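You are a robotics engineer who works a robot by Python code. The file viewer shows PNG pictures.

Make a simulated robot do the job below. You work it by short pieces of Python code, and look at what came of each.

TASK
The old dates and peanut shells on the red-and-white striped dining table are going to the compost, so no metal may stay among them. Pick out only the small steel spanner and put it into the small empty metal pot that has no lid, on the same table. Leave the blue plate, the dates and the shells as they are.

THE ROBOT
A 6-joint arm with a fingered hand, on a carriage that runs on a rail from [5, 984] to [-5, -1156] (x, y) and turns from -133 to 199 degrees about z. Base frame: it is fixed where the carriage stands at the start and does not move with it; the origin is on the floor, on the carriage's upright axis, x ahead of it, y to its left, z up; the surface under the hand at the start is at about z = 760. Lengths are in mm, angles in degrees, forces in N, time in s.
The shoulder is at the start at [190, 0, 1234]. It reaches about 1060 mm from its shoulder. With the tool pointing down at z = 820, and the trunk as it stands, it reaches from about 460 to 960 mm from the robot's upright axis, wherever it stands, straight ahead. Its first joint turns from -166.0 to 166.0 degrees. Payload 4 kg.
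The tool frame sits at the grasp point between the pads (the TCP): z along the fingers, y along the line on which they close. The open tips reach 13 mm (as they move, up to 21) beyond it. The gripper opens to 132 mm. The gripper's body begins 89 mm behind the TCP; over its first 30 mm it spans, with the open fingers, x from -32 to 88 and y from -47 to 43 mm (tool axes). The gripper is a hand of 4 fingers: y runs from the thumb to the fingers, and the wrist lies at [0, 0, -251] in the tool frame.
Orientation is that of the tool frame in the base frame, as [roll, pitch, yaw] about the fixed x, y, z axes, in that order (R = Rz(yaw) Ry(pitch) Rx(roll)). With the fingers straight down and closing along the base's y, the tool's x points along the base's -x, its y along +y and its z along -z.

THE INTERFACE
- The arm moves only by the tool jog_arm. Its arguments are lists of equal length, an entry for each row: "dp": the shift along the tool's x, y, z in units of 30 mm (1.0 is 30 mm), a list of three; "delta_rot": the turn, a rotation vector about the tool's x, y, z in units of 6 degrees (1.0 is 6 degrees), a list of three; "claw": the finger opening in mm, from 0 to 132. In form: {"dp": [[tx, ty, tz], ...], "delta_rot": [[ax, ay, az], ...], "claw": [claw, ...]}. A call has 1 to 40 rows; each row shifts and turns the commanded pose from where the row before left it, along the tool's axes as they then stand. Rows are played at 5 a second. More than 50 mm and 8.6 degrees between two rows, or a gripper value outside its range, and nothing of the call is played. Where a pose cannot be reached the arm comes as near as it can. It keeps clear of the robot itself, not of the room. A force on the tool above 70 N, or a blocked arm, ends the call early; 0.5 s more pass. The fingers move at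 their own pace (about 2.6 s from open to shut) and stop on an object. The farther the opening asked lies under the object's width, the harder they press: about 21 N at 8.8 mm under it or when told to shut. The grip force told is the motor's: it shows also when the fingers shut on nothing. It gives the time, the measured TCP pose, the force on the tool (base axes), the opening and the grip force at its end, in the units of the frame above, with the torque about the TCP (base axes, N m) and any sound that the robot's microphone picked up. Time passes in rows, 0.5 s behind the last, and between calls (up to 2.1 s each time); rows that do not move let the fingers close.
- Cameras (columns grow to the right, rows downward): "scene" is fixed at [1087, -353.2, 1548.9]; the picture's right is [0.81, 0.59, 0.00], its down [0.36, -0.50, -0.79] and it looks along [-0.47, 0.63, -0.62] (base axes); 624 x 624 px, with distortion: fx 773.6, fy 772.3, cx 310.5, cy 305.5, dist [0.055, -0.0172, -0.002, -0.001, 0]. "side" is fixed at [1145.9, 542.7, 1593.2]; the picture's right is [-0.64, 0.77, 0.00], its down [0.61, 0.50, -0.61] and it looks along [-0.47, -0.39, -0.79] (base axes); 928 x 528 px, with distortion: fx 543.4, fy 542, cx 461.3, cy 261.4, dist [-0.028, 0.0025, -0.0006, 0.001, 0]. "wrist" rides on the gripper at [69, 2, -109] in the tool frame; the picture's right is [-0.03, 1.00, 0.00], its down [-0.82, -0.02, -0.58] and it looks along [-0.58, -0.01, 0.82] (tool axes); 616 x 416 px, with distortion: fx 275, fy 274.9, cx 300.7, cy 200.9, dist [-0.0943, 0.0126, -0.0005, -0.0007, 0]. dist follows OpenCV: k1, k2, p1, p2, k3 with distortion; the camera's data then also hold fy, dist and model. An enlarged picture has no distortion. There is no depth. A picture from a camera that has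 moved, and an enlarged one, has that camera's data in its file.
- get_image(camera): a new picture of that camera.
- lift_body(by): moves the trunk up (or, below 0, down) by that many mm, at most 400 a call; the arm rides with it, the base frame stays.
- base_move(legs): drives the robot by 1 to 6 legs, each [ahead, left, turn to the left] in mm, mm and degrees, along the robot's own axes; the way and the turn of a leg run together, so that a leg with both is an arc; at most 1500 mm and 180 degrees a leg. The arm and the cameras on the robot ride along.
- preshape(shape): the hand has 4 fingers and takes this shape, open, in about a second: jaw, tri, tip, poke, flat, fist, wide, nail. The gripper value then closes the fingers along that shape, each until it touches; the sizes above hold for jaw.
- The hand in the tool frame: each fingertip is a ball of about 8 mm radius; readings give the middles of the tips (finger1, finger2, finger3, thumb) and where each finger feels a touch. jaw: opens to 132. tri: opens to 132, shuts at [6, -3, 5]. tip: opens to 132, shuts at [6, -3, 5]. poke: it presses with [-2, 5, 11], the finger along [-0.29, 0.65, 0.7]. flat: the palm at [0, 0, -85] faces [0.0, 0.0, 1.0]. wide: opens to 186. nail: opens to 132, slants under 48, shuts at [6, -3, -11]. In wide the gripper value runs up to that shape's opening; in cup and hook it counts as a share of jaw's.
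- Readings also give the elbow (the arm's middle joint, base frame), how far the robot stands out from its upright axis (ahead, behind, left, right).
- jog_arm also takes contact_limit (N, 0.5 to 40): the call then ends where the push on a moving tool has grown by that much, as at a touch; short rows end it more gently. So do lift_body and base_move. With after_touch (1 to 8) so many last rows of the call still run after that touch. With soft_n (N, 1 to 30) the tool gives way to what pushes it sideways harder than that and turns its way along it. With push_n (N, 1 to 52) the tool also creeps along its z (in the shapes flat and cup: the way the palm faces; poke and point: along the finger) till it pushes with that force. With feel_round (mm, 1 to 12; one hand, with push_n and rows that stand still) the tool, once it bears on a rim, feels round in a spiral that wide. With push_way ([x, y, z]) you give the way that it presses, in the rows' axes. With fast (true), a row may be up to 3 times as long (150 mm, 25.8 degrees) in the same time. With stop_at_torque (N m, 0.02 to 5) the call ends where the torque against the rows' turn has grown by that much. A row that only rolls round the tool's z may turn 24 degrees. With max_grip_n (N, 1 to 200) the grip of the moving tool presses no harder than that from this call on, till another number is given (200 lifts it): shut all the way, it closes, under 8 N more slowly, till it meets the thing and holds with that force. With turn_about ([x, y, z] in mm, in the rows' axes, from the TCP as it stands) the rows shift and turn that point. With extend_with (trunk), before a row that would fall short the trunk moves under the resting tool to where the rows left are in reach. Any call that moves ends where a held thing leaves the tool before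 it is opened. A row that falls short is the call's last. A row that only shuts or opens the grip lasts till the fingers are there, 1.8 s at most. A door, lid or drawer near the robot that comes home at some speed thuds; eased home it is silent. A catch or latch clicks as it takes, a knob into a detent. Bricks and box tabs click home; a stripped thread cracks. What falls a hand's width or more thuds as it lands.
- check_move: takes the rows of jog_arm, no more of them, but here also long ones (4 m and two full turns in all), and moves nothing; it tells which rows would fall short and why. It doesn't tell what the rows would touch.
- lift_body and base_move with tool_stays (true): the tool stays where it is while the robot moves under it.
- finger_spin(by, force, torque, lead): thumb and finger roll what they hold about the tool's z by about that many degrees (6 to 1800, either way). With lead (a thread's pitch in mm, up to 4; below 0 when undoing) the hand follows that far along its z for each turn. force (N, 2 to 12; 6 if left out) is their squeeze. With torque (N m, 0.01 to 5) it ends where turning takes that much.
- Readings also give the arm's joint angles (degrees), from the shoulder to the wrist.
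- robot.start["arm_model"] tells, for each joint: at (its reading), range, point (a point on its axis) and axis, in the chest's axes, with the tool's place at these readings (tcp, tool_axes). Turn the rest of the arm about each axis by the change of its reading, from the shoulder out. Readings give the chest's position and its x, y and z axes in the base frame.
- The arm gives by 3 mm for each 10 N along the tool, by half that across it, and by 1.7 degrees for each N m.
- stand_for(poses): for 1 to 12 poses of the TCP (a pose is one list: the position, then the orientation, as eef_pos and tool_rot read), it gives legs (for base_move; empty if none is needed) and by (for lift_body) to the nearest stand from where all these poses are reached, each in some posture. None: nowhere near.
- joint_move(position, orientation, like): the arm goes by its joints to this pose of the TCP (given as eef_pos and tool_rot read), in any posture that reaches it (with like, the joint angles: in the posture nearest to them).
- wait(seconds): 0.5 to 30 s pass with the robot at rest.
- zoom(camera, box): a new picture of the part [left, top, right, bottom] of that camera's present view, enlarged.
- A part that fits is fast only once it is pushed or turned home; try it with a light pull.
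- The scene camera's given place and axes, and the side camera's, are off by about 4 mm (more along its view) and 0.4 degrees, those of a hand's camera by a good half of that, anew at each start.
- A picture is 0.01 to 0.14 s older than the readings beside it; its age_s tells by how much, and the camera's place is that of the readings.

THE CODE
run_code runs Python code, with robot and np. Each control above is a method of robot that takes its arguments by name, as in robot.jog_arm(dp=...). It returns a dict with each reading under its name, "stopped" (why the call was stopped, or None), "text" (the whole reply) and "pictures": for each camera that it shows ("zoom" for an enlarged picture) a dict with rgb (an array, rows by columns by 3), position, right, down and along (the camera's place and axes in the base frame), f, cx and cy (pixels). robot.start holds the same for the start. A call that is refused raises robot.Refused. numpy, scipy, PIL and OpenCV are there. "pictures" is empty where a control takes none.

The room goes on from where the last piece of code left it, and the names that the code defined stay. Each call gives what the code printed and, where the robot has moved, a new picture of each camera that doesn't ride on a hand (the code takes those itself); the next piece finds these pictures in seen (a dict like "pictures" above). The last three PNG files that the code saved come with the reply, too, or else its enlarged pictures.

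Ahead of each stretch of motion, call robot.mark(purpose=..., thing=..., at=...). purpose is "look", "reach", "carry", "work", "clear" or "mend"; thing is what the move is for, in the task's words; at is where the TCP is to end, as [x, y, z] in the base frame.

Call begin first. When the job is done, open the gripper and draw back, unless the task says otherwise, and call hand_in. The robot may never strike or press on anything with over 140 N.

Request:
begin()

```text
The code runs in /workdir/runs/start0.
time: 0.0
eef_pos: [739.3, -180.8, 1063.5]
tool_rot: [180.0, 0.0, 180.0]
force: [0.2, -0.6, -0.1]
wrist_torque: [0.0, 0.01, 0.0]
gripper_width: 131.7
finger_force: 0.0
shape: jaw
fingertips: [[17.6, 74.0, 5.3], [-18.2, 74.2, 5.2], [-18.0, -74.2, 4.7], [18.0, -74.9, 4.9]]
joint angles: [18.2, 36.4, 0.0, 98.4, 0.0, 45.1, -108.2]
elbow: [459.9, -89.2, 1552.2]
trunk travel left (down, up): [-549.0, 79.0]
robot x, y, heading: [-1.1, -1.6, -0.2]
stands out: [799.0, 300.0, 1214.0, 1387.0]
chest position: [188.9, 0.8, 1234.3]
chest axes: [[1.0, 0.0, 0.0], [0.0, 1.0, 0.0], [0.0, 0.0, 1.0]]
at 0 s; pictures: scene, side
```

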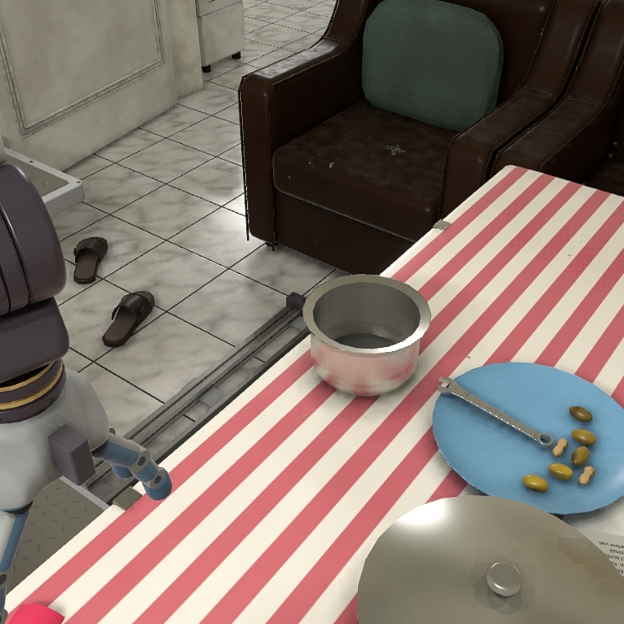

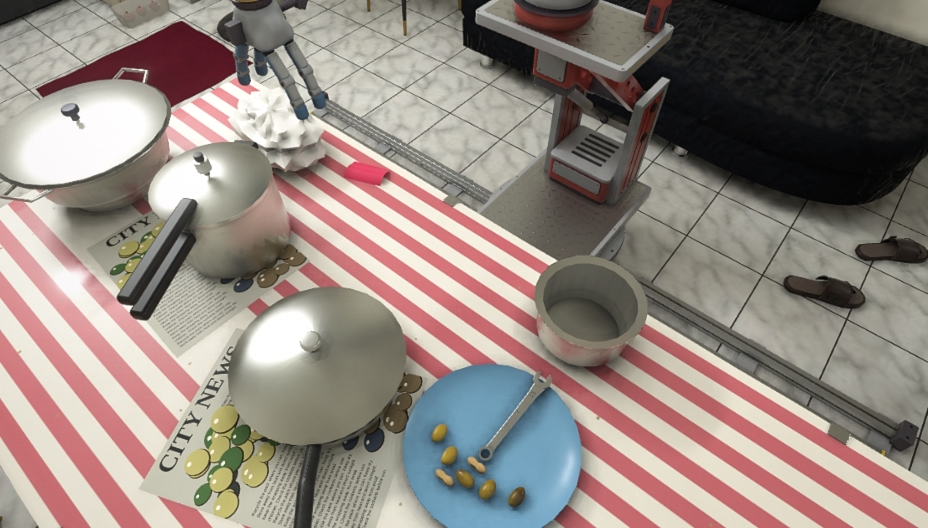

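```python
import numpy as np, cv2
from PIL import Image
print(robot.start.keys())
for k,v in robot.start['pictures'].items():
    print(k,{a:b for a,b in v.items() if a!='rgb'})
print(robot.start['arm_model'])
z1=robot.zoom(camera='scene',box=[420,350,624,554])
z2=robot.zoom(camera='side',box=[400,350,590,528])
for z in (z1,z2):
    print(z['text']); print({a:b for a,b in z['pictures']['zoom'].items() if a!='rgb'}, z['pictures']['zoom']['rgb'].shape)
w=robot.get_image(camera='wrist')
Image.fromarray(z1['pictures']['zoom']['rgb']).save('z1.png')
Image.fromarray(z2['pictures']['zoom']['rgb']).save('z2.png')
Image.fromarray(w['pictures']['wrist']['rgb']).save('w.png')
```

```text
dict_keys(['stopped', 'text', 'time', 'eef_pos', 'tool_rot', 'force', 'wrist_torque', 'gripper_width', 'finger_force', 'shape', 'fingertips', 'joint angles', 'elbow', 'trunk travel left (down, up)', 'robot x, y, heading', 'stands out', 'chest position', 'chest axes', 'pictures', 'arm_model'])
scene {'position': array([1087. , -353.2, 1548.9]), 'right': array([0.8064, 0.5913, 0.    ]), 'down': array([ 0.3646, -0.4972, -0.7873]), 'along': array([-0.4655,  0.6349, -0.6166]), 'f': 773.6, 'cx': 310.5, 'cy': 305.5, 'fy': 772.3, 'dist': array([ 0.055 , -0.0172, -0.002 , -0.001 ,  0.    ]), 'model': 'radial', 'age_s': 0.03}
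wrist {'position': array([ 669.3, -179.1, 1172.8]), 'right': array([0.0247, 0.9997, 0.    ]), 'down': array([ 0.8158, -0.0202,  0.578 ]), 'along': array([ 0.5778, -0.0142, -0.8161]), 'f': 275.0, 'cx': 300.7, 'cy': 200.9, 'fy': 274.9, 'dist': array([-0.0943,  0.0126, -0.0005, -0.0007,  0.    ]), 'model': 'radial', 'age_s': 0.03}
side {'position': array([1145.9,  542.7, 1593.2]), 'right': array([-0.635 ,  0.7725,  0.    ]), 'down': array([ 0.6099,  0.5013, -0.6138]), 'along': array([-0.4742, -0.3897, -0.7895]), 'f': 543.4, 'cx': 461.3, 'cy': 261.4, 'fy': 542.0, 'dist': array([-0.028 ,  0.0025, -0.0006,  0.001 ,  0.    ]), 'model': 'radial', 'age_s': 0.019}
{'at': [18.23, 36.45, 0.0, 98.41, -0.01, 45.15, -108.23], 'range': [[-164.0, 164.0], [-84.0, 118.0], [0.0, 0.0], [2.0, 147.0], [-164.0, 164.0], [-115.0, 115.0], [-172.0, 172.0]], 'point': [[0.0, 0.0, -162.5], [0.0, 0.0, 0.0], [71.8, -23.6, 102.3], [269.8, -88.9, 317.3], [377.7, -124.4, 260.8], [549.8, -181.1, 80.5], [549.8, -181.1, 10.5]], 'axis': [[0.0, 0.0, -1.0], [0.3129, 0.9498, 0.0], [0.0, 0.0, 0.0], [0.3129, 0.9498, 0.0], [0.6733, -0.2218, -0.7053], [0.3128, 0.9498, -0.0001], [0.0, -0.0001, -1.0]], 'slides': [False, False, False, False, False, False, False], 'tcp': [549.8, -181.2, -170.9], 'tool_axes': [[-1.0, 0.0, 0.0], [0.0, 1.0, -0.0001], [0.0, -0.0001, -1.0]]}
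3.07 times; it has an f, cx and cy of its own
{'position': array([1087. , -353.2, 1548.9]), 'right': array([0.8064, 0.5913, 0.    ]), 'down': array([ 0.3646, -0.4972, -0.7873]), 'along': array([-0.4655,  0.6349, -0.6166]), 'f': 2372.9, 'cx': -332.7, 'cy': -136.5, 'age_s': 0.03} (624, 624, 3)
2.90 times; it has an f, cx and cy of its own
{'position': array([1145.9,  542.7, 1593.2]), 'right': array([-0.635 ,  0.7725,  0.    ]), 'down': array([ 0.6099,  0.5013, -0.6138]), 'along': array([-0.4742, -0.3897, -0.7895]), 'f': 1578.1, 'cx': 365.6, 'cy': -258.3, 'age_s': 0.019} (525, 928, 3)
at 0 s; pictures: z1.png, z2.png, w.png
```

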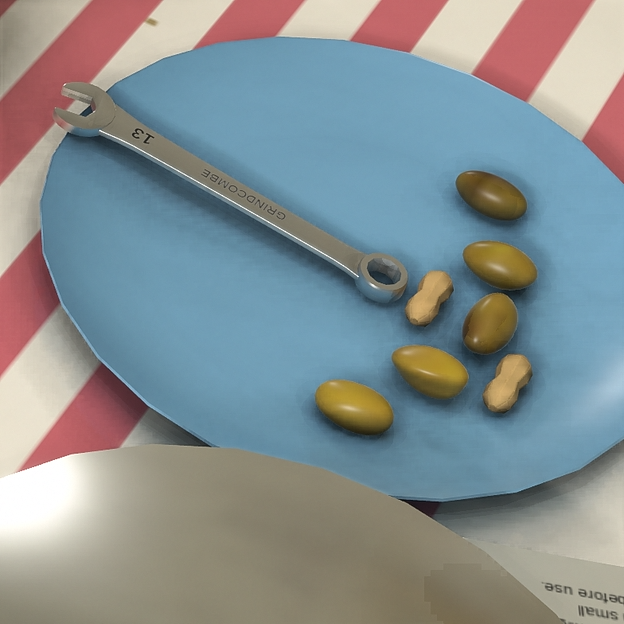

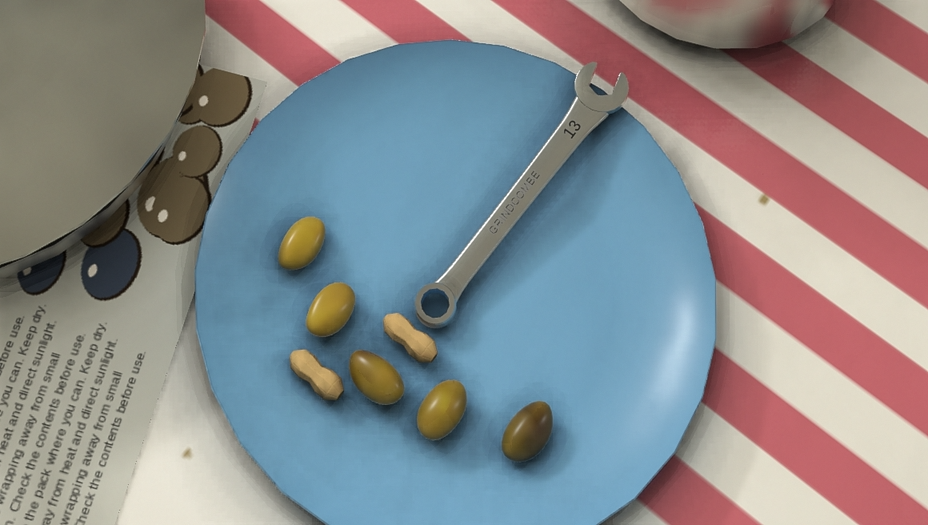

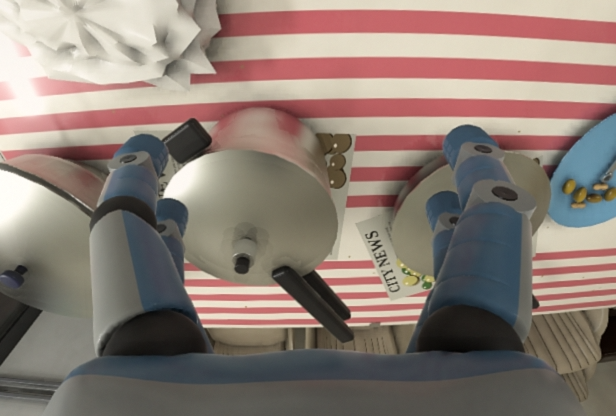

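```python
def ray(c,u,v):
    if 'dist' in c and c.get('dist') is not None:
        K=np.array([[c['f'],0,c['cx']],[0,c['fy'],c['cy']],[0,0,1]])
        x,y=cv2.undistortPoints(np.array([[[u,v]]],float),K,np.array(c['dist']))[0,0]
    else:
        x,y=(u-c['cx'])/c['f'],(v-c['cy'])/c['f']
    d=np.array(c['along'])+x*np.array(c['right'])+y*np.array(c['down'])
    return np.array(c['position'],float),d/np.linalg.norm(d)
def tri(*obs):
    A=np.zeros((3,3));b=np.zeros(3);rs=[]
    for c,u,v in obs:
        o,d=ray(c,u,v);M=np.eye(3)-np.outer(d,d);A+=M;b+=M@o;rs.append((o,M))
    p=np.linalg.solve(A,b)
    return p.round(1),[round(np.linalg.norm(M@(p-o)),1) for o,M in rs]
def onz(c,u,v,z):
    o,d=ray(c,u,v);return o+d*(z-o[2])/d[2]
def proj(c,p):
    p=np.atleast_2d(p)-np.array(c['position'])
    q=np.stack([p@c['right'],p@c['down'],p@c['along']],1)
    if 'dist' in c:
        K=np.array([[c['f'],0,c['cx']],[0,c['fy'],c['cy']],[0,0,1]])
        return cv2.projectPoints(q,np.zeros(3),np.zeros(3),K,np.array(c['dist']))[0][:,0]
    return np.stack([c['cx']+c['f']*q[:,0]/q[:,2],c['cy']+c['f']*q[:,1]/q[:,2]],1)
A=z1['pictures']['zoom'];B=z2['pictures']['zoom']
pts={'ring':((383,269),(435,301)),'13':((142,136),(572,129)),'jawtip1':((64,85),(624,74)),'jawtip2':((54,111),(592,64)),'text':((244,194),(515,202)),
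'd1':((354,407),(302,243)),'d2':((430,371),(331,309)),'d3':((490,323),(377,377)),'d4':((500,265),(441,409)),'d5':((491,195),(527,431)),'p1':((429,298),(411,338)),'p2':((508,383),(317,375))}
for k,(a,b) in pts.items(): print(k,tri((A,*a),(B,*b)))
z3=robot.zoom(camera='scene',box=[290,260,450,420]);z4=robot.zoom(camera='side',box=[500,245,700,375])
z5=robot.zoom(camera='scene',box=[430,350,560,480])
C=z3['pictures']['zoom'];D=z4['pictures']['zoom'];E=z5['pictures']['zoom']
Image.fromarray(C['rgb']).save('z3.png');Image.fromarray(D['rgb']).save('z4.png');Image.fromarray(E['rgb']).save('z5.png')
```

```text
ring (array([918. , 398. , 775.4]), [np.float64(4.2), np.float64(4.2)])
13 (array([799.7, 400.4, 785.1]), [np.float64(3.7), np.float64(3.7)])
jawtip1 (array([756.6, 404.9, 789.5]), [np.float64(3.7), np.float64(3.7)])
jawtip2 (array([761.6, 387.6, 788.5]), [np.float64(3.0), np.float64(3.0)])
text (array([851. , 399.6, 779.8]), [np.float64(4.2), np.float64(4.2)])
d1 (array([937.4, 324.1, 770.4]), [np.float64(4.4), np.float64(4.4)])
d2 (array([955.1, 358.7, 772.7]), [np.float64(4.9), np.float64(4.9)])
d3 (array([966. , 398.3, 772.9]), [np.float64(4.6), np.float64(4.6)])
d4 (array([957.6, 432.5, 773.2]), [np.float64(4.4), np.float64(4.4)])
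d5 (array([938.8, 471.4, 772.8]), [np.float64(4.3), np.float64(4.3)])
p1 (array([939.3, 399.1, 770.1]), [np.float64(4.4), np.float64(4.4)])
p2 (array([983.8, 373.9, 770.2]), [np.float64(4.5), np.float64(4.5)])
at 0 s; pictures: z3.png, z4.png, z5.png
```

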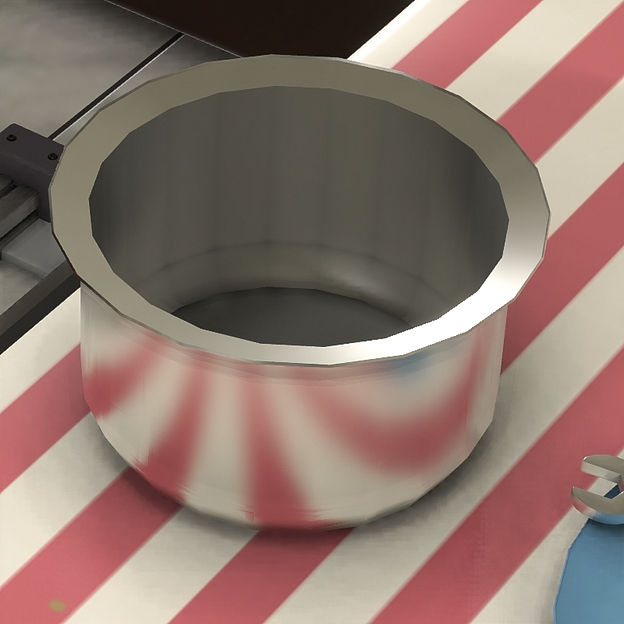

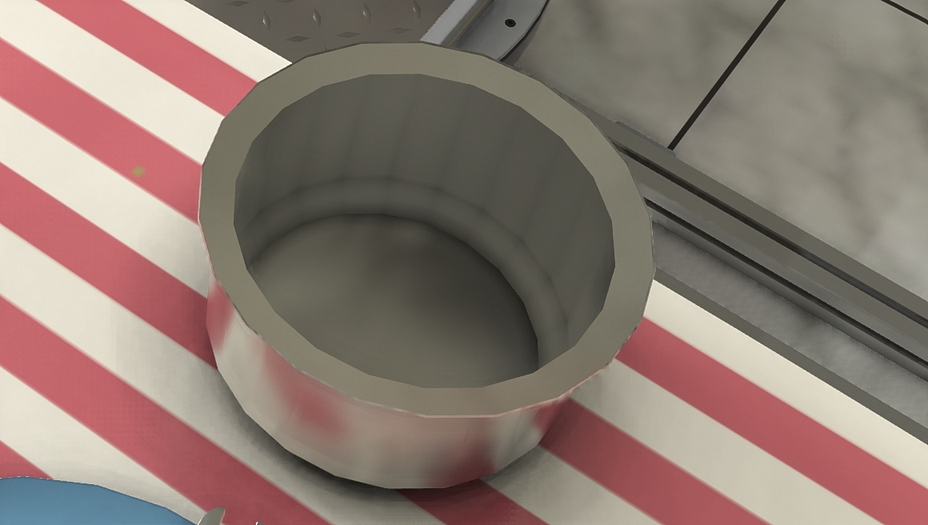

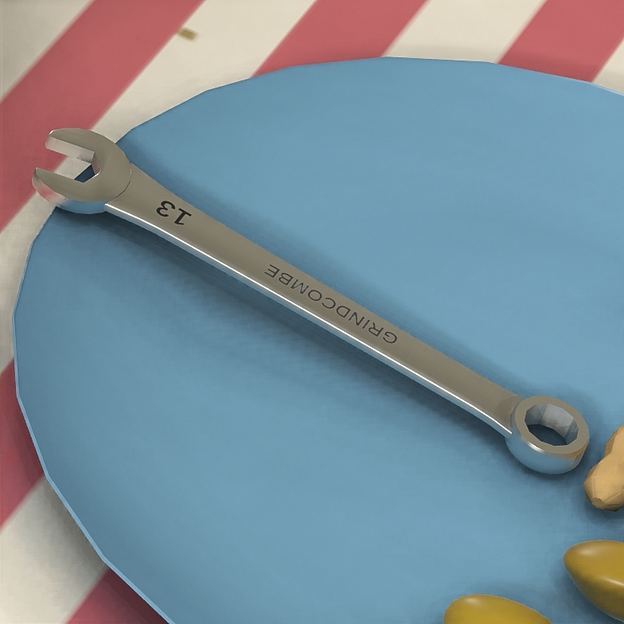

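```python
from scipy.optimize import least_squares
def fitcirc(obs,x0):
    def r(p):
        out=[]
        for c,pp in obs:
            for u,v in pp:
                q=onz(c,u,v,p[2]);out.append(np.hypot(q[0]-p[0],q[1]-p[1])-p[3])
        return out
    s=least_squares(r,x0);return s.x.round(1),np.abs(s.fun).max().round(1)
oC=[(273,55),(345,60),(414,77),(477,108),(526,156),(550,213),(545,262),(514,303),(466,336),(404,356),(328,365),(250,362),(181,344),(122,315),(77,273),(52,220),(51,175),(64,145),(94,112),(138,83),(200,63)]
iC=[(279,86),(340,88),(400,104),(452,133),(492,174),(509,220),(501,262),(470,301),(418,332),(358,346),(289,345),(215,333),(158,306),(115,272),(92,236),(89,197),(105,160),(148,123),(208,97)]
oD=[(358,43),(425,42),(492,58),(560,92),(611,141),(646,203),(655,269),(641,322),(610,366),(560,398),(497,415),(425,416),(352,397),(284,360),(232,305),(200,224),(202,167),(225,116),(268,77),(310,54)]
iD=[(363,74),(419,74),(476,87),(530,113),(574,152),(604,197),(615,250),(608,303),(580,349),(535,378),(480,388),(420,387),(358,370),(300,335),(256,283),(234,221),(238,163),(266,122),(308,91)]
print('outer',fitcirc([(C,oC),(D,oD)],[650,370,860,90]))
print('inner',fitcirc([(C,iC),(D,iD)],[650,370,860,75]))
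fC=[(173,312),(215,294),(280,287),(340,294),(385,310),(405,323)]
fD=[(252,262),(290,230),(345,213),(405,219),(460,241),(508,281),(535,330),(538,368)]
print('floor',fitcirc([(C,fC),(D,fD)],[650,370,765,60]))
pA=[(280,37),(350,42),(430,59),(500,86),(560,119),(620,176),(610,446),(530,490),(440,501),(210,445),(140,400),(80,335),(48,270),(41,215),(55,155),(120,82),(190,50)]
pB=[(450,40),(520,49),(665,150),(700,210),(717,290),(712,360),(690,430),(645,495),(270,485),(225,420),(200,340),(196,270),(210,200),(250,130),(310,80),(380,48)]
print('plate',fitcirc([(A,pA),(B,pB)],[890,400,780,130]))
# crumbs on table
print('crumb1',tri((A,151,21),(B,764,200)))
print('crumb2',tri((C,57,605),(D,138,171)))
S0=robot.start['pictures']
z6=robot.zoom(camera='scene',box=[0,400,200,600]);z7=robot.zoom(camera='side',box=[200,0,400,130])
F=z6['pictures']['zoom'];G=z7['pictures']['zoom']
tips=np.array(robot.start['fingertips'])*[-1,1,-1]+robot.start['eef_pos']
for n,c in (('z6',F),('z7',G)):
    im=c['rgb'].copy()
    for u,v in proj(c,tips): cv2.circle(im,(int(round(u)),int(round(v))),3,(255,255,0),-1)
    print(proj(c,tips))
    Image.fromarray(im).save(n+'.png')
```

```text
outer (array([636.3, 392.2, 860.1,  91.7]), np.float64(4.8))
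inner (array([636.3, 392.3, 856.2,  77.2]), np.float64(5.2))
floor (array([634.6, 392.2, 756.5,  71.7]), np.float64(4.6))
plate (array([902.5, 399.5, 778.4, 135.3]), np.float64(5.1))
crumb1 (array([756.5, 500.4, 760.4]), [np.float64(3.8), np.float64(3.8)])
crumb2 (array([628. , 255. , 759.3]), [np.float64(3.1), np.float64(3.1)])
[[ 391.71314088  208.61967168]
 [ 490.9408332   273.25020784]
 [  -7.17564242  720.09347416]
 [-110.86497529  631.6084956 ]]
[[539.55487994 419.83556531]
 [472.13947366 461.77477416]
 [245.10073992 323.95087536]
 [312.248591   286.70905248]]
at 0 s; pictures: z6.png, z7.png
```

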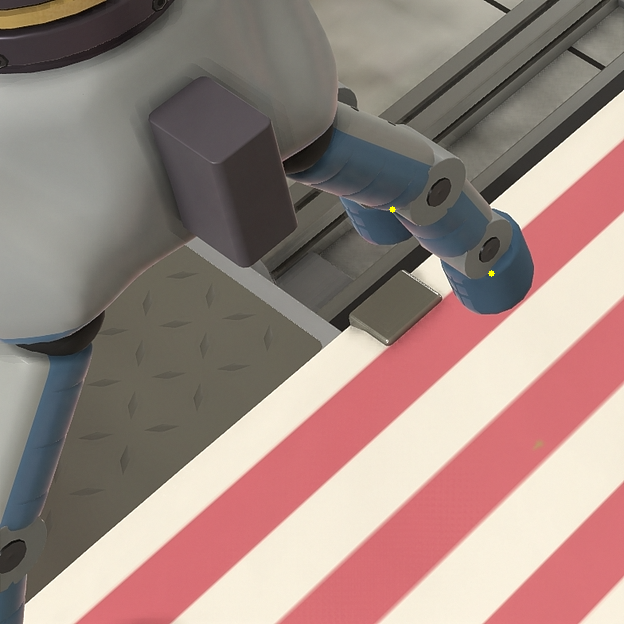

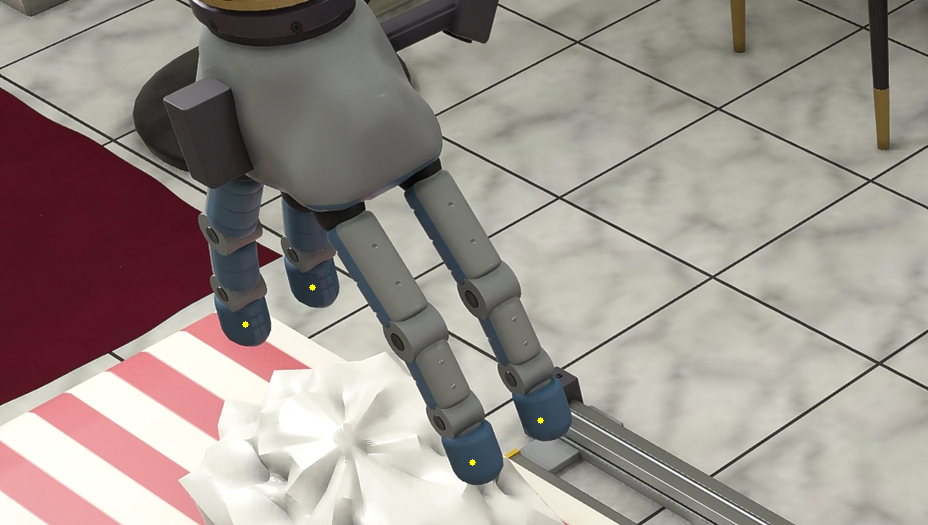

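```python
from scipy.spatial.transform import Rotation as Rot, Slerp
def Rm(rpy): return Rot.from_euler('xyz',rpy,degrees=True).as_matrix()
def rpy(R): return Rot.from_matrix(R).as_euler('xyz',degrees=True)
def Rtilt(t,yaw=0):
    t=np.radians(t);x=np.array([-np.cos(t),0,np.sin(t)]);y=np.array([0,1.,0])
    return Rot.from_euler('z',yaw,degrees=True).as_matrix()@np.stack([x,y,np.cross(x,y)],1)
def rows(p0,R0,poses):
    dp=[];dr=[];p=np.array(p0,float);R=R0
    for q,Q in poses:
        dp.append((R.T@(np.array(q)-p)/30).tolist());dr.append((Rot.from_matrix(R.T@Q).as_rotvec(degrees=True)/6).tolist());p=np.array(q,float);R=Q
    return dp,dr
cur=robot.start
P=[([822,399,880],Rtilt(5)),([822,399,780],Rtilt(5)),([800,399,900],Rtilt(10)),([630,392,950],Rtilt(42)),([614,392,836],Rtilt(42))]
dp,dr=rows(cur['eef_pos'],Rm(cur['tool_rot']),P)
print(robot.check_move(dp=dp,delta_rot=dr,claw=[40]*len(dp))['text'])
print(robot.stand_for(poses=[list(map(float,p))+rpy(R).tolist() for p,R in P])['text'])
zz=robot.zoom(camera='wrist',box=[500,100,616,240]);W0=zz['pictures']['zoom'];Image.fromarray(W0['rgb']).save('w0.png')
print(tri((S0['scene'],504,576),(S0['side'],310,339)))
```

```text
every row is in reach
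fingertips at the last pose, as now bent (base frame): [[597.0, 466.0, 844.0], [624.0, 466.0, 820.0], [624.0, 318.0, 820.0], [597.0, 318.0, 844.0]]
legs: [[0.3, 70.4, 0.0]]
by: -200.0
(array([978.9, 107.2, 876.4]), [np.float64(3.6), np.float64(3.6)])
at 0 s; pictures: scene, side, w0.png
```

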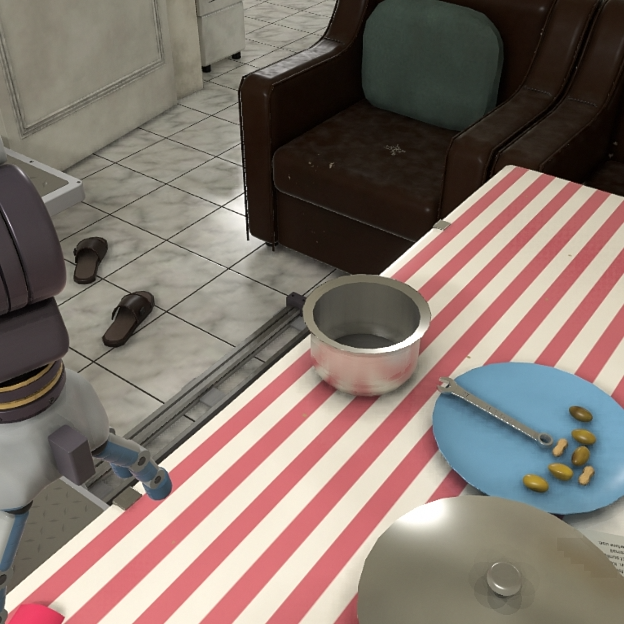

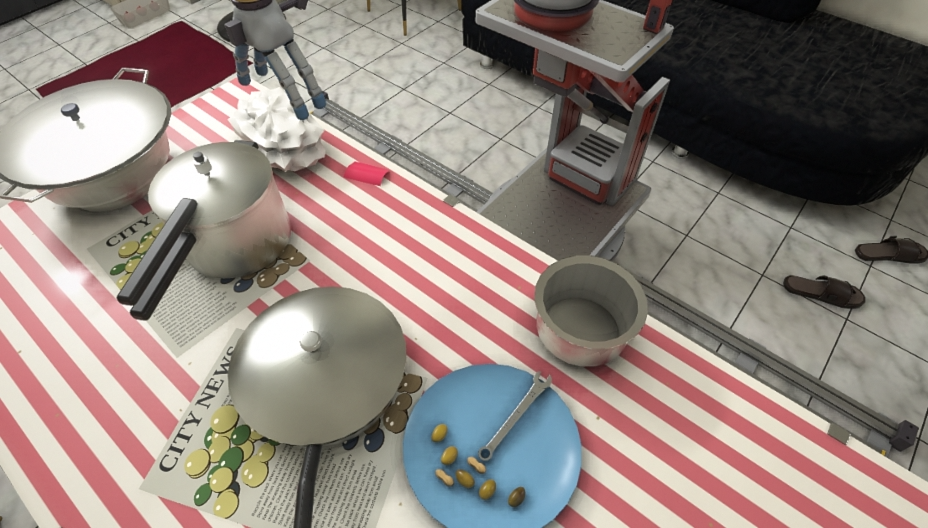

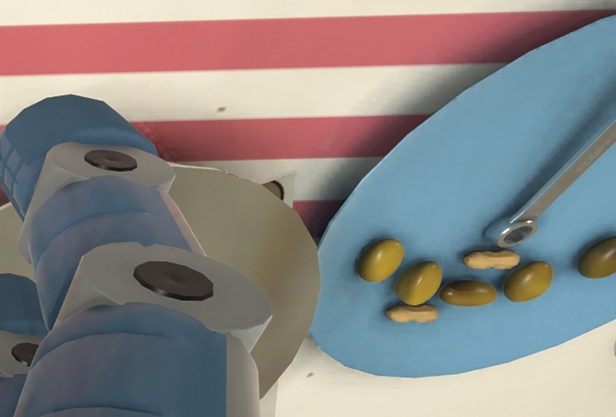

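```python
s=S0['side'];c=S0['scene']
print('slipper ends',onz(s,783,285,10),onz(s,865,298,10),onz(c,110,342,10),onz(c,148,295,10))
print('rail end',tri((c,295,297),(s,905,432)))
print('platform corners', [onz(s,u,v,z).round() for z in (100,200) for u,v in ((650,187),(480,210),(598,256))])
print('cooker knob',tri((S0['wrist'],241,265),(s,199,157)))
print('handle',tri((S0['wrist'],345,335),(s,126,297)))
print('ring w',tri((W0,517,233),(A,383,269),(B,435,301)))
```

```text
slipper ends [-455.98680515  723.83599192   10.        ] [-586.63211629  973.37734267   10.        ] [-458.08320738  726.84189548   10.        ] [-536.42904197  961.65598163   10.        ]
rail end (array([-102.4, 1184.3,   62.9]), [np.float64(1.7), np.float64(1.7)])
platform corners [array([-504.,  141.,  100.]), array([  15., -296.,  100.]), array([-74., 161., 100.]), array([-394.,  168.,  200.]), array([  91., -240.,  200.]), array([  7., 187., 200.])]
cooker knob (array([ 886.6, -246.9,  979.7]), [np.float64(0.2), np.float64(0.2)])
handle (array([1116. , -117. ,  937.3]), [np.float64(2.3), np.float64(2.3)])
ring w (array([916.2, 399.1, 772.6]), [np.float64(2.5), np.float64(5.5), np.float64(3.5)])
at 0 s; pictures: none, as the robot has not moved
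```

```python
def show(r):
    print(r['text'])
def smooth(n):
    t=np.arange(1,n+1)/n
    return t*t*(3-2*t)
def line(p0,R0,p1,R1,n,ease=True):
    s=smooth(n) if ease else np.arange(1,n+1)/n
    sl=Slerp([0,1],Rot.from_matrix([R0,R1]))
    return [(np.array(p0)+(np.array(p1)-np.array(p0))*k,sl(min(k,1)).as_matrix()) for k in s]
robot.mark(purpose='reach',thing='small steel spanner',at=[822,399,780])
cur=robot.base_move(legs=[[0,400,0]]);show(cur)
if not cur['stopped']:
    p0=np.array(cur['eef_pos']);R0=Rm(cur['tool_rot'])
    p1=np.array([828,399,850.]);R1=Rtilt(5)
    c1=np.array([834,399,990.])
    n=12;sl=Slerp([0,1],Rot.from_matrix([R0,R1]))
    P=[((1-k)**2*p0+2*k*(1-k)*c1+k*k*p1,sl(min(k,1)).as_matrix()) for k in smooth(n)]
    dp,dr=rows(p0,R0,P)
    print(np.linalg.norm(dp,axis=1).max()*30)
    cur=robot.jog_arm(dp=dp,delta_rot=dr,claw=np.linspace(120,36,n).tolist());show(cur)
    w1=robot.get_image(camera='wrist')['pictures']['wrist'];Image.fromarray(w1['rgb']).save('w1.png')
    W1=robot.zoom(camera='wrist',box=[200,60,410,270])['pictures']['zoom'];Image.fromarray(W1['rgb']).save('W1.png')
```

```text
time: 2.6
eef_pos: [738.0, 212.4, 1063.9]
tool_rot: [179.9, 0.0, 178.9]
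force: [-0.4, 0.5, 0.0]
wrist_torque: [0.01, -0.05, 0.01]
gripper_width: 131.7
finger_force: 0.1
shape: jaw
fingertips: [[17.6, 74.0, 5.3], [-18.2, 74.2, 5.2], [-18.0, -74.2, 4.7], [18.0, -74.9, 4.9]]
joint angles: [18.2, 36.4, 0.0, 98.4, 0.0, 45.1, -108.2]
elbow: [459.9, 311.0, 1552.5]
trunk travel left (down, up): [-549.0, 79.0]
robot x, y, heading: [-0.7, 408.4, -1.3]
stands out: [799.0, 300.0, 808.0, 1796.0]
chest position: [191.2, 403.8, 1235.1]
chest axes: [[0.9998, -0.0189, 0.0], [0.0189, 0.9998, 0.0], [0.0, 0.0, 1.0]]
39.991840424866595
time: 5.5
eef_pos: [828.2, 398.2, 849.3]
tool_rot: [-179.9, -4.7, -179.7]
force: [0.6, -0.6, -0.1]
wrist_torque: [-0.04, -0.02, 0.0]
gripper_width: 37.5
finger_force: 4.7
shape: jaw
fingertips: [[18.5, 24.6, 4.1], [-18.0, 25.1, 3.9], [-18.4, -24.8, 4.6], [18.3, -26.0, 5.0]]
joint angles: [-0.6, 65.0, 0.0, 78.3, -0.3, 41.5, -90.6]
elbow: [591.5, 400.8, 1377.4]
joints allow a turn about the tool's z of: [260.0, -80.0]
trunk travel left (down, up): [-549.0, 79.0]
robot x, y, heading: [-0.7, 408.9, -1.3]
stands out: [898.0, 300.0, 807.0, 1796.0]
chest position: [191.2, 404.3, 1235.1]
chest axes: [[0.9998, -0.0189, 0.0], [0.0189, 0.9998, 0.0], [0.0, 0.0, 1.0]]
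at 5 s; pictures: scene, side, w1.png, W1.png
```

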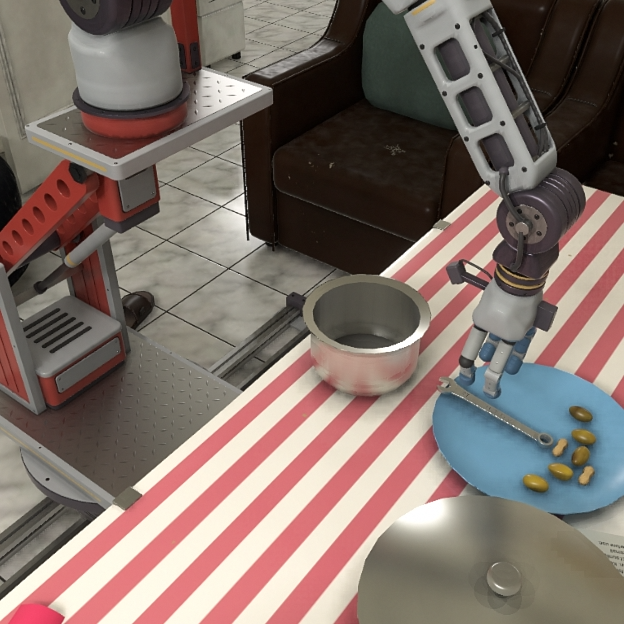

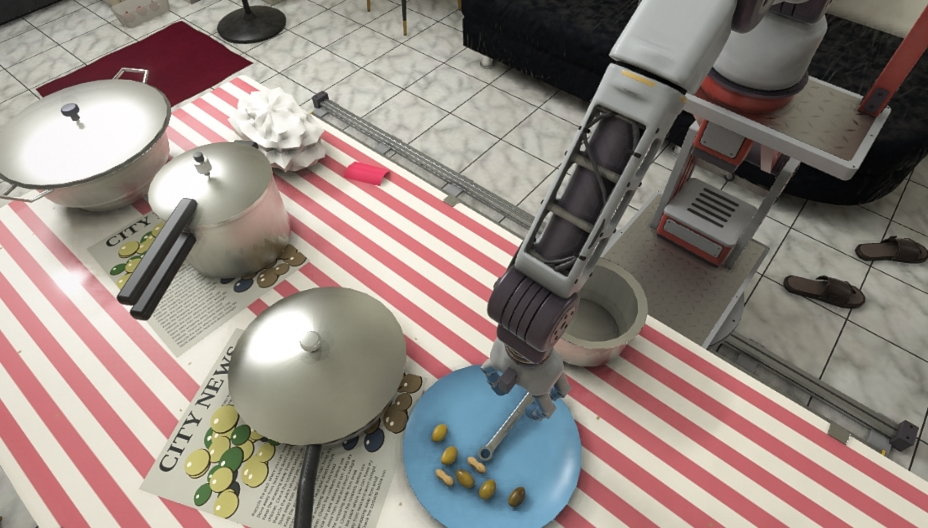

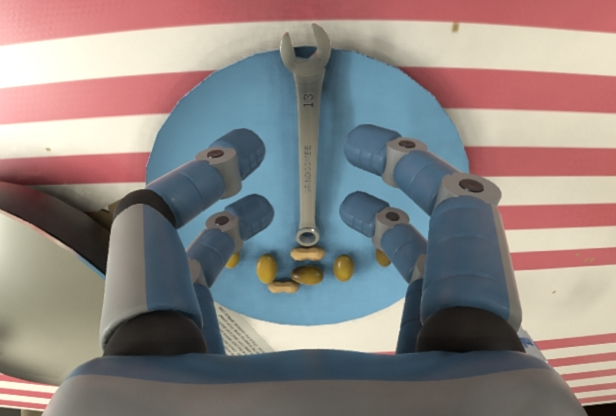

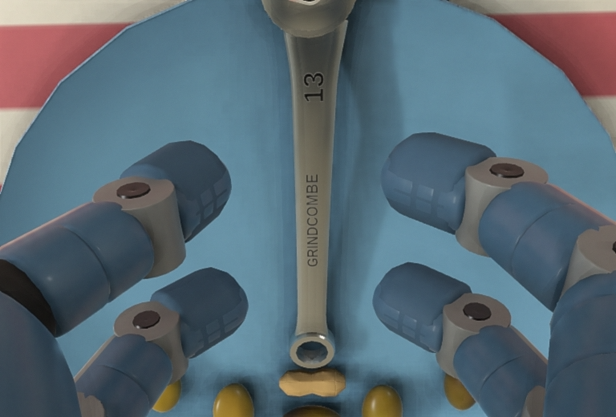

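```python
W2=robot.zoom(camera='wrist',box=[230,10,480,130])['pictures']['zoom'];Image.fromarray(W2['rgb']).save('W2.png')
W3=robot.zoom(camera='wrist',box=[235,205,385,305])['pictures']['zoom'];Image.fromarray(W3['rgb']).save('W3.png')
H=robot.zoom(camera='scene',box=[430,320,560,450])['pictures']['zoom'];Image.fromarray(H['rgb']).save('H.png')
print({a:b for a,b in W1.items() if a!='rgb'})
Rc=Rm(cur['tool_rot']);tipsB=np.array(cur['fingertips'])@Rc.T+cur['eef_pos']
print(proj(W1,tipsB),proj(H,tipsB))
```

```text
{'position': array([768.7, 401.3, 964.7]), 'right': array([ 0.0201,  0.9998, -0.0071]), 'down': array([ 0.8617, -0.0137,  0.5072]), 'along': array([ 0.507 , -0.0163, -0.8618]), 'f': 527.3, 'cx': 298.8, 'cy': 281.4, 'age_s': 0.034}
[[398.44999484 172.55808051]
 [389.22728667 298.98867559]
 [206.13613478 302.00595572]
 [181.41199456 176.71960566]] [[256.10850231 161.83659023]
 [374.14171172 219.14949385]
 [296.84594907 322.27918816]
 [174.33244408 263.29031296]]
at 5 s; pictures: W2.png, W3.png, H.png
```

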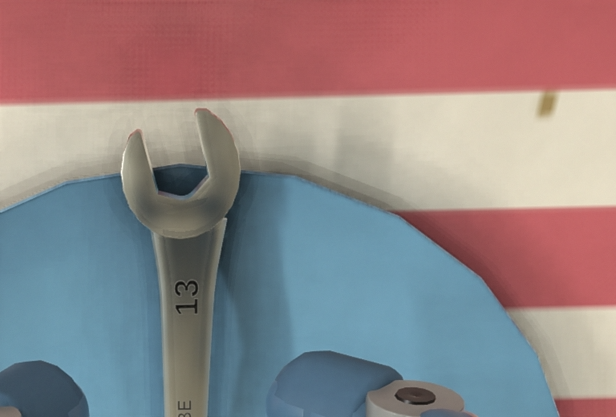

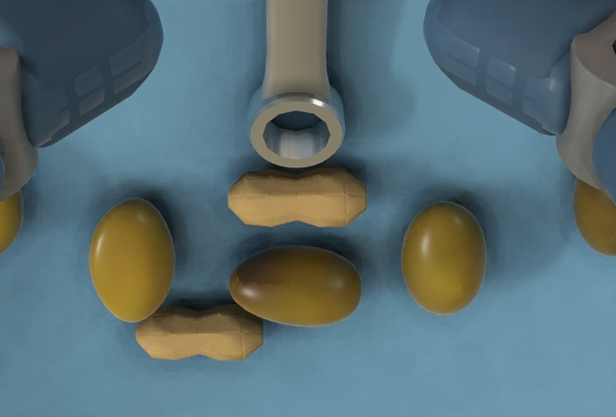

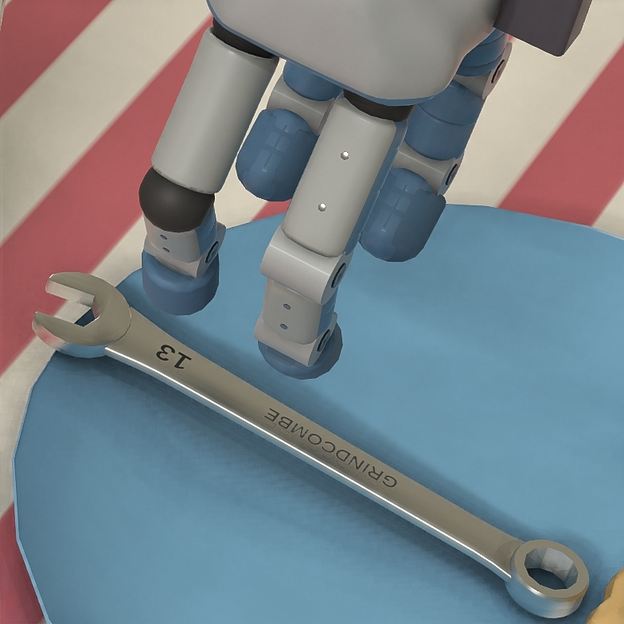

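```python
pts={
'ring':[('c',A,383,269),('c',H,550,568),('s',B,435,301),('w',W3,296,132),('w',W1,312,351),('w0',W0,517,233)],
'13':[('c',A,142,136),('c',H,174,357),('s',B,572,129),('w',W2,187,297),('w',W1,314,87)],
'jt1':[('c',H,48,280),('s',B,624,74),('w',W2,200,110)],
'jt2':[('c',H,35,317),('s',B,592,64),('w',W2,135,131)],
'text':[('c',H,331,447),('s',B,515,202),('w',W1,313,222)],
'crumb1':[('c',A,151,21),('s',B,764,200),('w',W2,546,104)],
'crumb2':[('c',C,57,605),('s',D,138,171)],
'd1':[('c',A,354,407),('s',B,302,243),('w0',W0,381,260)],
'd2':[('c',A,430,371),('s',B,331,309),('w',W3,132,259),('w0',W0,419,283)],
'd3':[('c',A,490,323),('s',B,377,377),('w',W3,295,286),('w0',W0,468,293)],
'd4':[('c',A,500,265),('s',B,441,409),('w',W3,444,257),('w0',W0,528,281)],
'd5':[('c',A,491,195),('s',B,527,431)],
'p1':[('c',A,429,298),('s',B,411,338),('w',W3,297,198),('w0',W0,491,260)],
'p2':[('c',A,508,383),('s',B,317,375),('w',W3,199,333),('w0',W0,412,314)],
'knob':[('c',S0['scene'],504,576),('s',S0['side'],310,339)],
}
known=[('w',W1,416,175,tipsB[0]),('w',W1,403,299,tipsB[1]),('w',W1,217,302,tipsB[2]),('w',W1,196,178,tipsB[3]),
('c',H,270,168,tipsB[0]),('c',H,393,228,tipsB[1]),('c',H,301,345,tipsB[2]),('c',H,180,284,tipsB[3]),
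('s',G,543,417,tips[0]),('s',G,474,460,tips[1]),('s',G,245,323,tips[2]),('s',G,311,284,tips[3]),('c',F,492,275,tips[1])]
ci={'c':0,'s':1,'w':2,'w0':2}
def adj(c,k,x):
    d=x[6*ci[k]:6*ci[k]+6];M=np.stack([c['right'],c['down'],c['along']],1)
    M2=M@Rot.from_rotvec(d[3:],degrees=True).as_matrix()
    o=dict(c);o['position']=np.array(c['position'])+M@d[:3];o['right'],o['down'],o['along']=M2.T
    return o
names=list(pts)
x0=np.concatenate([np.zeros(18)]+[tri(*[(c,u,v) for k,c,u,v in pts[n]])[0] for n in names])
sig=np.array([3,3,5,.3,.3,.3]*2+[2.2,2.2,3,.22,.22,.22])
def res(x):
    r=list(x[:18]/sig)
    for i,n in enumerate(names):
        p=x[18+3*i:21+3*i]
        for k,c,u,v in pts[n]:
            cc=adj(c,k,x);dist=np.linalg.norm(p-cc['position'])
            r+=list((proj(cc,p)[0]-[u,v])*dist/c['f']/(1.5 if k=='w0' or n=='knob' else .6))
    for k,c,u,v,p in known:
        cc=adj(c,k,x);dist=np.linalg.norm(p-cc['position'])
        r+=list((proj(cc,p)[0]-[u,v])*dist/c['f']/(1.2 if k=='w' else 3))
    return np.array(r)
sol=least_squares(res,x0);X=sol.x
print(X[:18].reshape(3,6).round(2),np.sqrt((sol.fun**2).mean()),np.abs(sol.fun).max())
PT={n:X[18+3*i:21+3*i] for i,n in enumerate(names)}
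for n in names: print(n,PT[n].round(1))
Ca,Da,Aa,Ba=adj(C,'c',X),adj(D,'s',X),adj(A,'c',X),adj(B,'s',X)
print('outer',fitcirc([(Ca,oC),(Da,oD)],[650,370,860,90]))
print('inner',fitcirc([(Ca,iC),(Da,iD)],[650,370,860,75]))
print('floor',fitcirc([(Ca,fC),(Da,fD)],[650,370,765,60]))
print('plate',fitcirc([(Aa,pA),(Ba,pB)],[890,400,780,130]))
```

```text
[[-0.72 -0.34  8.3   0.05  0.   -0.03]
 [-0.76  0.34 -2.68 -0.17 -0.04  0.25]
 [-3.1  -0.31 -2.38 -0.07 -0.13  0.38]] 0.5265031059025371 1.7441697283868025
ring [918.2 398.9 774. ]
13 [800.3 401.3 784.5]
jt1 [757.  405.2 787.7]
jt2 [761.5 388.9 787.2]
text [851.2 400.4 779.1]
crumb1 [756.9 501.4 758.7]
crumb2 [629.1 256.1 759.2]
d1 [937.7 324.6 771. ]
d2 [955.6 359.2 773.2]
d3 [966.2 398.6 773. ]
d4 [957.6 433.4 772.7]
d5 [939.1 472.1 772.1]
p1 [939.9 399.3 770.7]
p2 [984.1 374.  770.8]
knob [978.9 107.8 878.3]
outer (array([636.9, 394. , 859.3,  91.5]), np.float64(1.4))
inner (array([637.1, 394.1, 855.3,  76.9]), np.float64(2.0))
floor (array([637. , 393.7, 761.3,  67.8]), np.float64(0.6))
plate (array([903.3, 399.7, 779.8, 134.9]), np.float64(2.2))
at 5 s; pictures: none, as the robot has not moved
```

```python
robot.mark(purpose='reach',thing='small steel spanner',at=[817.4,401,783.5])
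Rg=Rtilt(5.5,-1.1);pg=np.array([817.4,401,783.5])
p0=np.array(cur['eef_pos']);R0=Rm(cur['tool_rot'])
n=8;sl=Slerp([0,1],Rot.from_matrix([R0,Rg]))
c1=pg-Rg[:,2]*35
P=[((1-k)**2*p0+2*k*(1-k)*c1+k*k*pg,sl(min(1,1.5*k)).as_matrix()) for k in np.arange(1,n+1)/n]
dp,dr=rows(p0,R0,P)
cur=robot.jog_arm(dp=dp,delta_rot=dr,claw=np.linspace(34,28,n).tolist(),contact_limit=4);show(cur)
W4=robot.zoom(camera='wrist',box=[170,0,440,280])['pictures']['zoom'];Image.fromarray(W4['rgb']).save('W4.png')
H2=robot.zoom(camera='scene',box=[425,340,545,460])['pictures']['zoom'];Image.fromarray(H2['rgb']).save('H2.png')
```

```text
time: 9.0
eef_pos: [817.4, 401.6, 785.9]
tool_rot: [180.0, -5.6, 178.7]
force: [0.1, 0.1, 0.1]
wrist_torque: [0.03, 0.02, -0.01]
gripper_width: 28.5
finger_force: 0.0
shape: jaw
fingertips: [[18.5, 22.3, 4.5], [-17.9, 22.4, 6.2], [-17.9, -22.7, 5.0], [17.8, -22.8, 5.1]]
touch: [[22.7, 21.1, 14.9], -, -, -]
joint angles: [-0.7, 71.3, 0.0, 76.2, 0.2, 38.1, -89.2]
elbow: [603.4, 400.2, 1332.2]
joints allow a turn about the tool's z of: [260.0, -80.0]
trunk travel left (down, up): [-549.0, 79.0]
robot x, y, heading: [-0.7, 408.9, -1.3]
stands out: [890.0, 300.0, 807.0, 1796.0]
chest position: [191.2, 404.3, 1235.1]
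chest axes: [[0.9998, -0.0189, 0.0], [0.0189, 0.9998, 0.0], [0.0, 0.0, 1.0]]
stopped in row 8: the force on the tool changed by as much as was asked; the commanded pose now lies on the row's line, as far along as the tool got
at 9 s; pictures: scene, side, W4.png, H2.png
```

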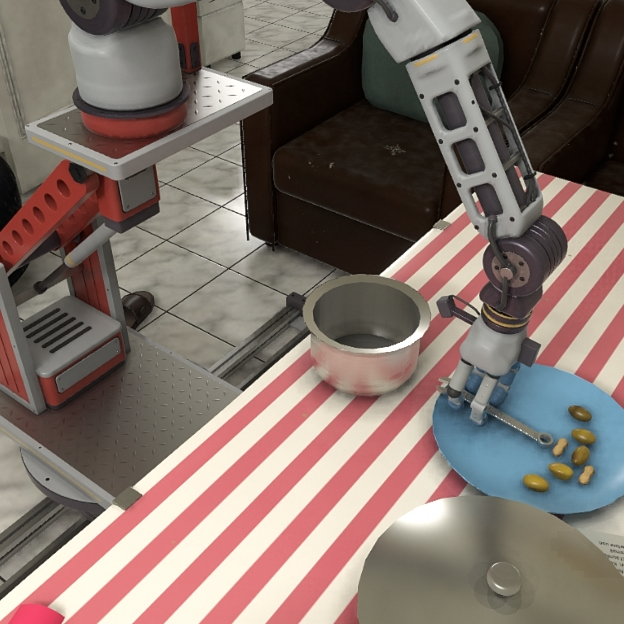

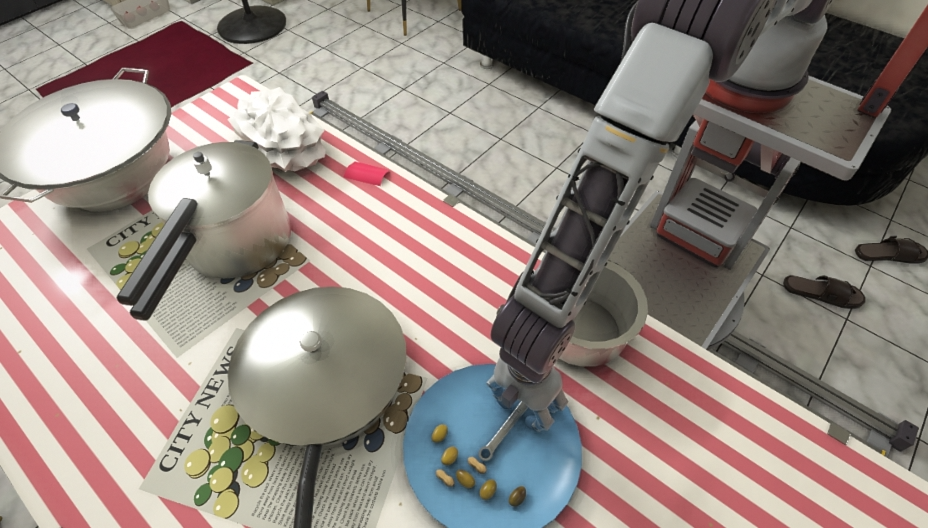

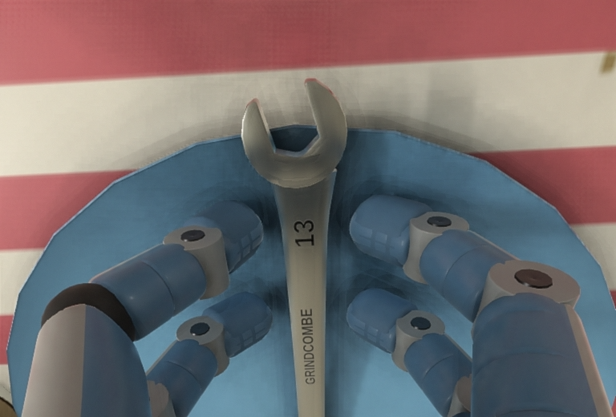

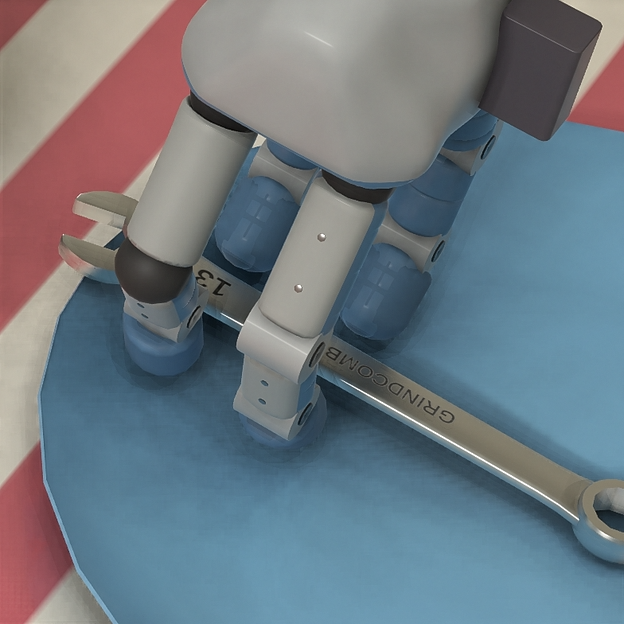

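```python
def totool(p,r): return Rm(r['tool_rot']).T@(np.array(p)-np.array(r['eef_pos']))
W4a=adj(W4,'w',X);W2a=adj(W2,'w',X);W1a=adj(W1,'w',X);H2a=adj(H2,'c',X);Ha=adj(H,'c',X)
for n,o in {'13':[(W4a,304,234),(Ha,174,357),(Ba,572,129)],'text':[(W4a,307,347),(Ha,331,447),(Ba,515,202)],'jt1':[(W4a,311,80),(H2a,75,198)],'jt2':[(W4a,253,100),(H2a,60,238)]}.items():
    p,e=tri(*o);print(n,p,e,totool(p,cur).round(1),totool(PT[n],cur).round(1))
# knuckle pins on plane x_tool=30
def onplane(c,u,v,r,ax,val):
    o,d=ray(c,u,v);o=totool(o,r);d=Rm(r['tool_rot']).T@d
    return (o+d*(val-o[ax])/d[ax]).round(1)
for u,v in ((533,279),(579,296),(439,221),(44,315)): print(onplane(W4a,u,v,cur,0,29))
```

```text
13 [800.1 401.3 784.2] [np.float64(0.2), np.float64(0.3), np.float64(0.2)] [17.  -0.7  3.4] [16.9 -0.7  3.1]
text [850.7 400.4 778.1] [np.float64(0.7), np.float64(0.7), np.float64(0.3)] [-33.9  -0.4   4.5] [-34.3  -0.5   3.4]
jt1 [756.3 405.2 787.6] [np.float64(0.4), np.float64(0.4)] [61.   2.2  4.3] [60.4  2.2  4.1]
jt2 [760.3 389.5 787. ] [np.float64(0.2), np.float64(0.2)] [ 56.6 -13.4   4.4] [ 55.5 -14.    4.1]
[ 29.   45.5 -45.9]
[ 29.   50.9 -52.2]
[ 29.   35.4 -16.2]
[ 29.  -49.9 -53.8]
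at 9 s; pictures: none, as the robot has not moved
```

```python
robot.mark(purpose='reach',thing='small steel spanner',at=[817.4,401.6,785.9])
cur=robot.jog_arm(dp=[[0,0,0]]*2,delta_rot=[[0,0,0]]*2,claw=[0,0],max_grip_n=16);show(cur)
W5=robot.zoom(camera='wrist',box=[170,0,440,280])['pictures']['zoom'];Image.fromarray(W5['rgb']).save('W5.png')
H3=robot.zoom(camera='scene',box=[425,340,565,480])['pictures']['zoom'];Image.fromarray(H3['rgb']).save('H3.png')
```

```text
time: 10.6
eef_pos: [816.8, 402.7, 786.9]
tool_rot: [-179.9, -5.6, 178.8]
force: [-0.5, 0.1, 0.3]
mean force: [-0.14, -0.01, 0.38]
wrist_torque: [-0.03, -0.02, -0.01]
gripper_width: 11.9
finger_force: 16.3
shape: jaw
fingertips: [[18.3, 12.1, 5.1], [-18.8, 11.0, 4.3], [-18.9, -12.3, 5.3], [18.4, -13.1, 4.7]]
touch: [[18.6, 7.3, 4.9], [-17.6, 5.9, 5.1], [-17.6, -7.7, 5.1], [19.2, -7.5, 3.3]]
joint angles: [-0.7, 71.3, 0.0, 76.4, 0.1, 38.0, -89.2]
elbow: [603.4, 400.2, 1332.2]
joints allow a turn about the tool's z of: [260.0, -80.0]
trunk travel left (down, up): [-549.0, 79.0]
robot x, y, heading: [-0.7, 408.9, -1.3]
stands out: [889.0, 300.0, 807.0, 1796.0]
chest position: [191.2, 404.3, 1235.1]
chest axes: [[0.9998, -0.0189, 0.0], [0.0189, 0.9998, 0.0], [0.0, 0.0, 1.0]]
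at 11 s; pictures: scene, side, W5.png, H3.png
```

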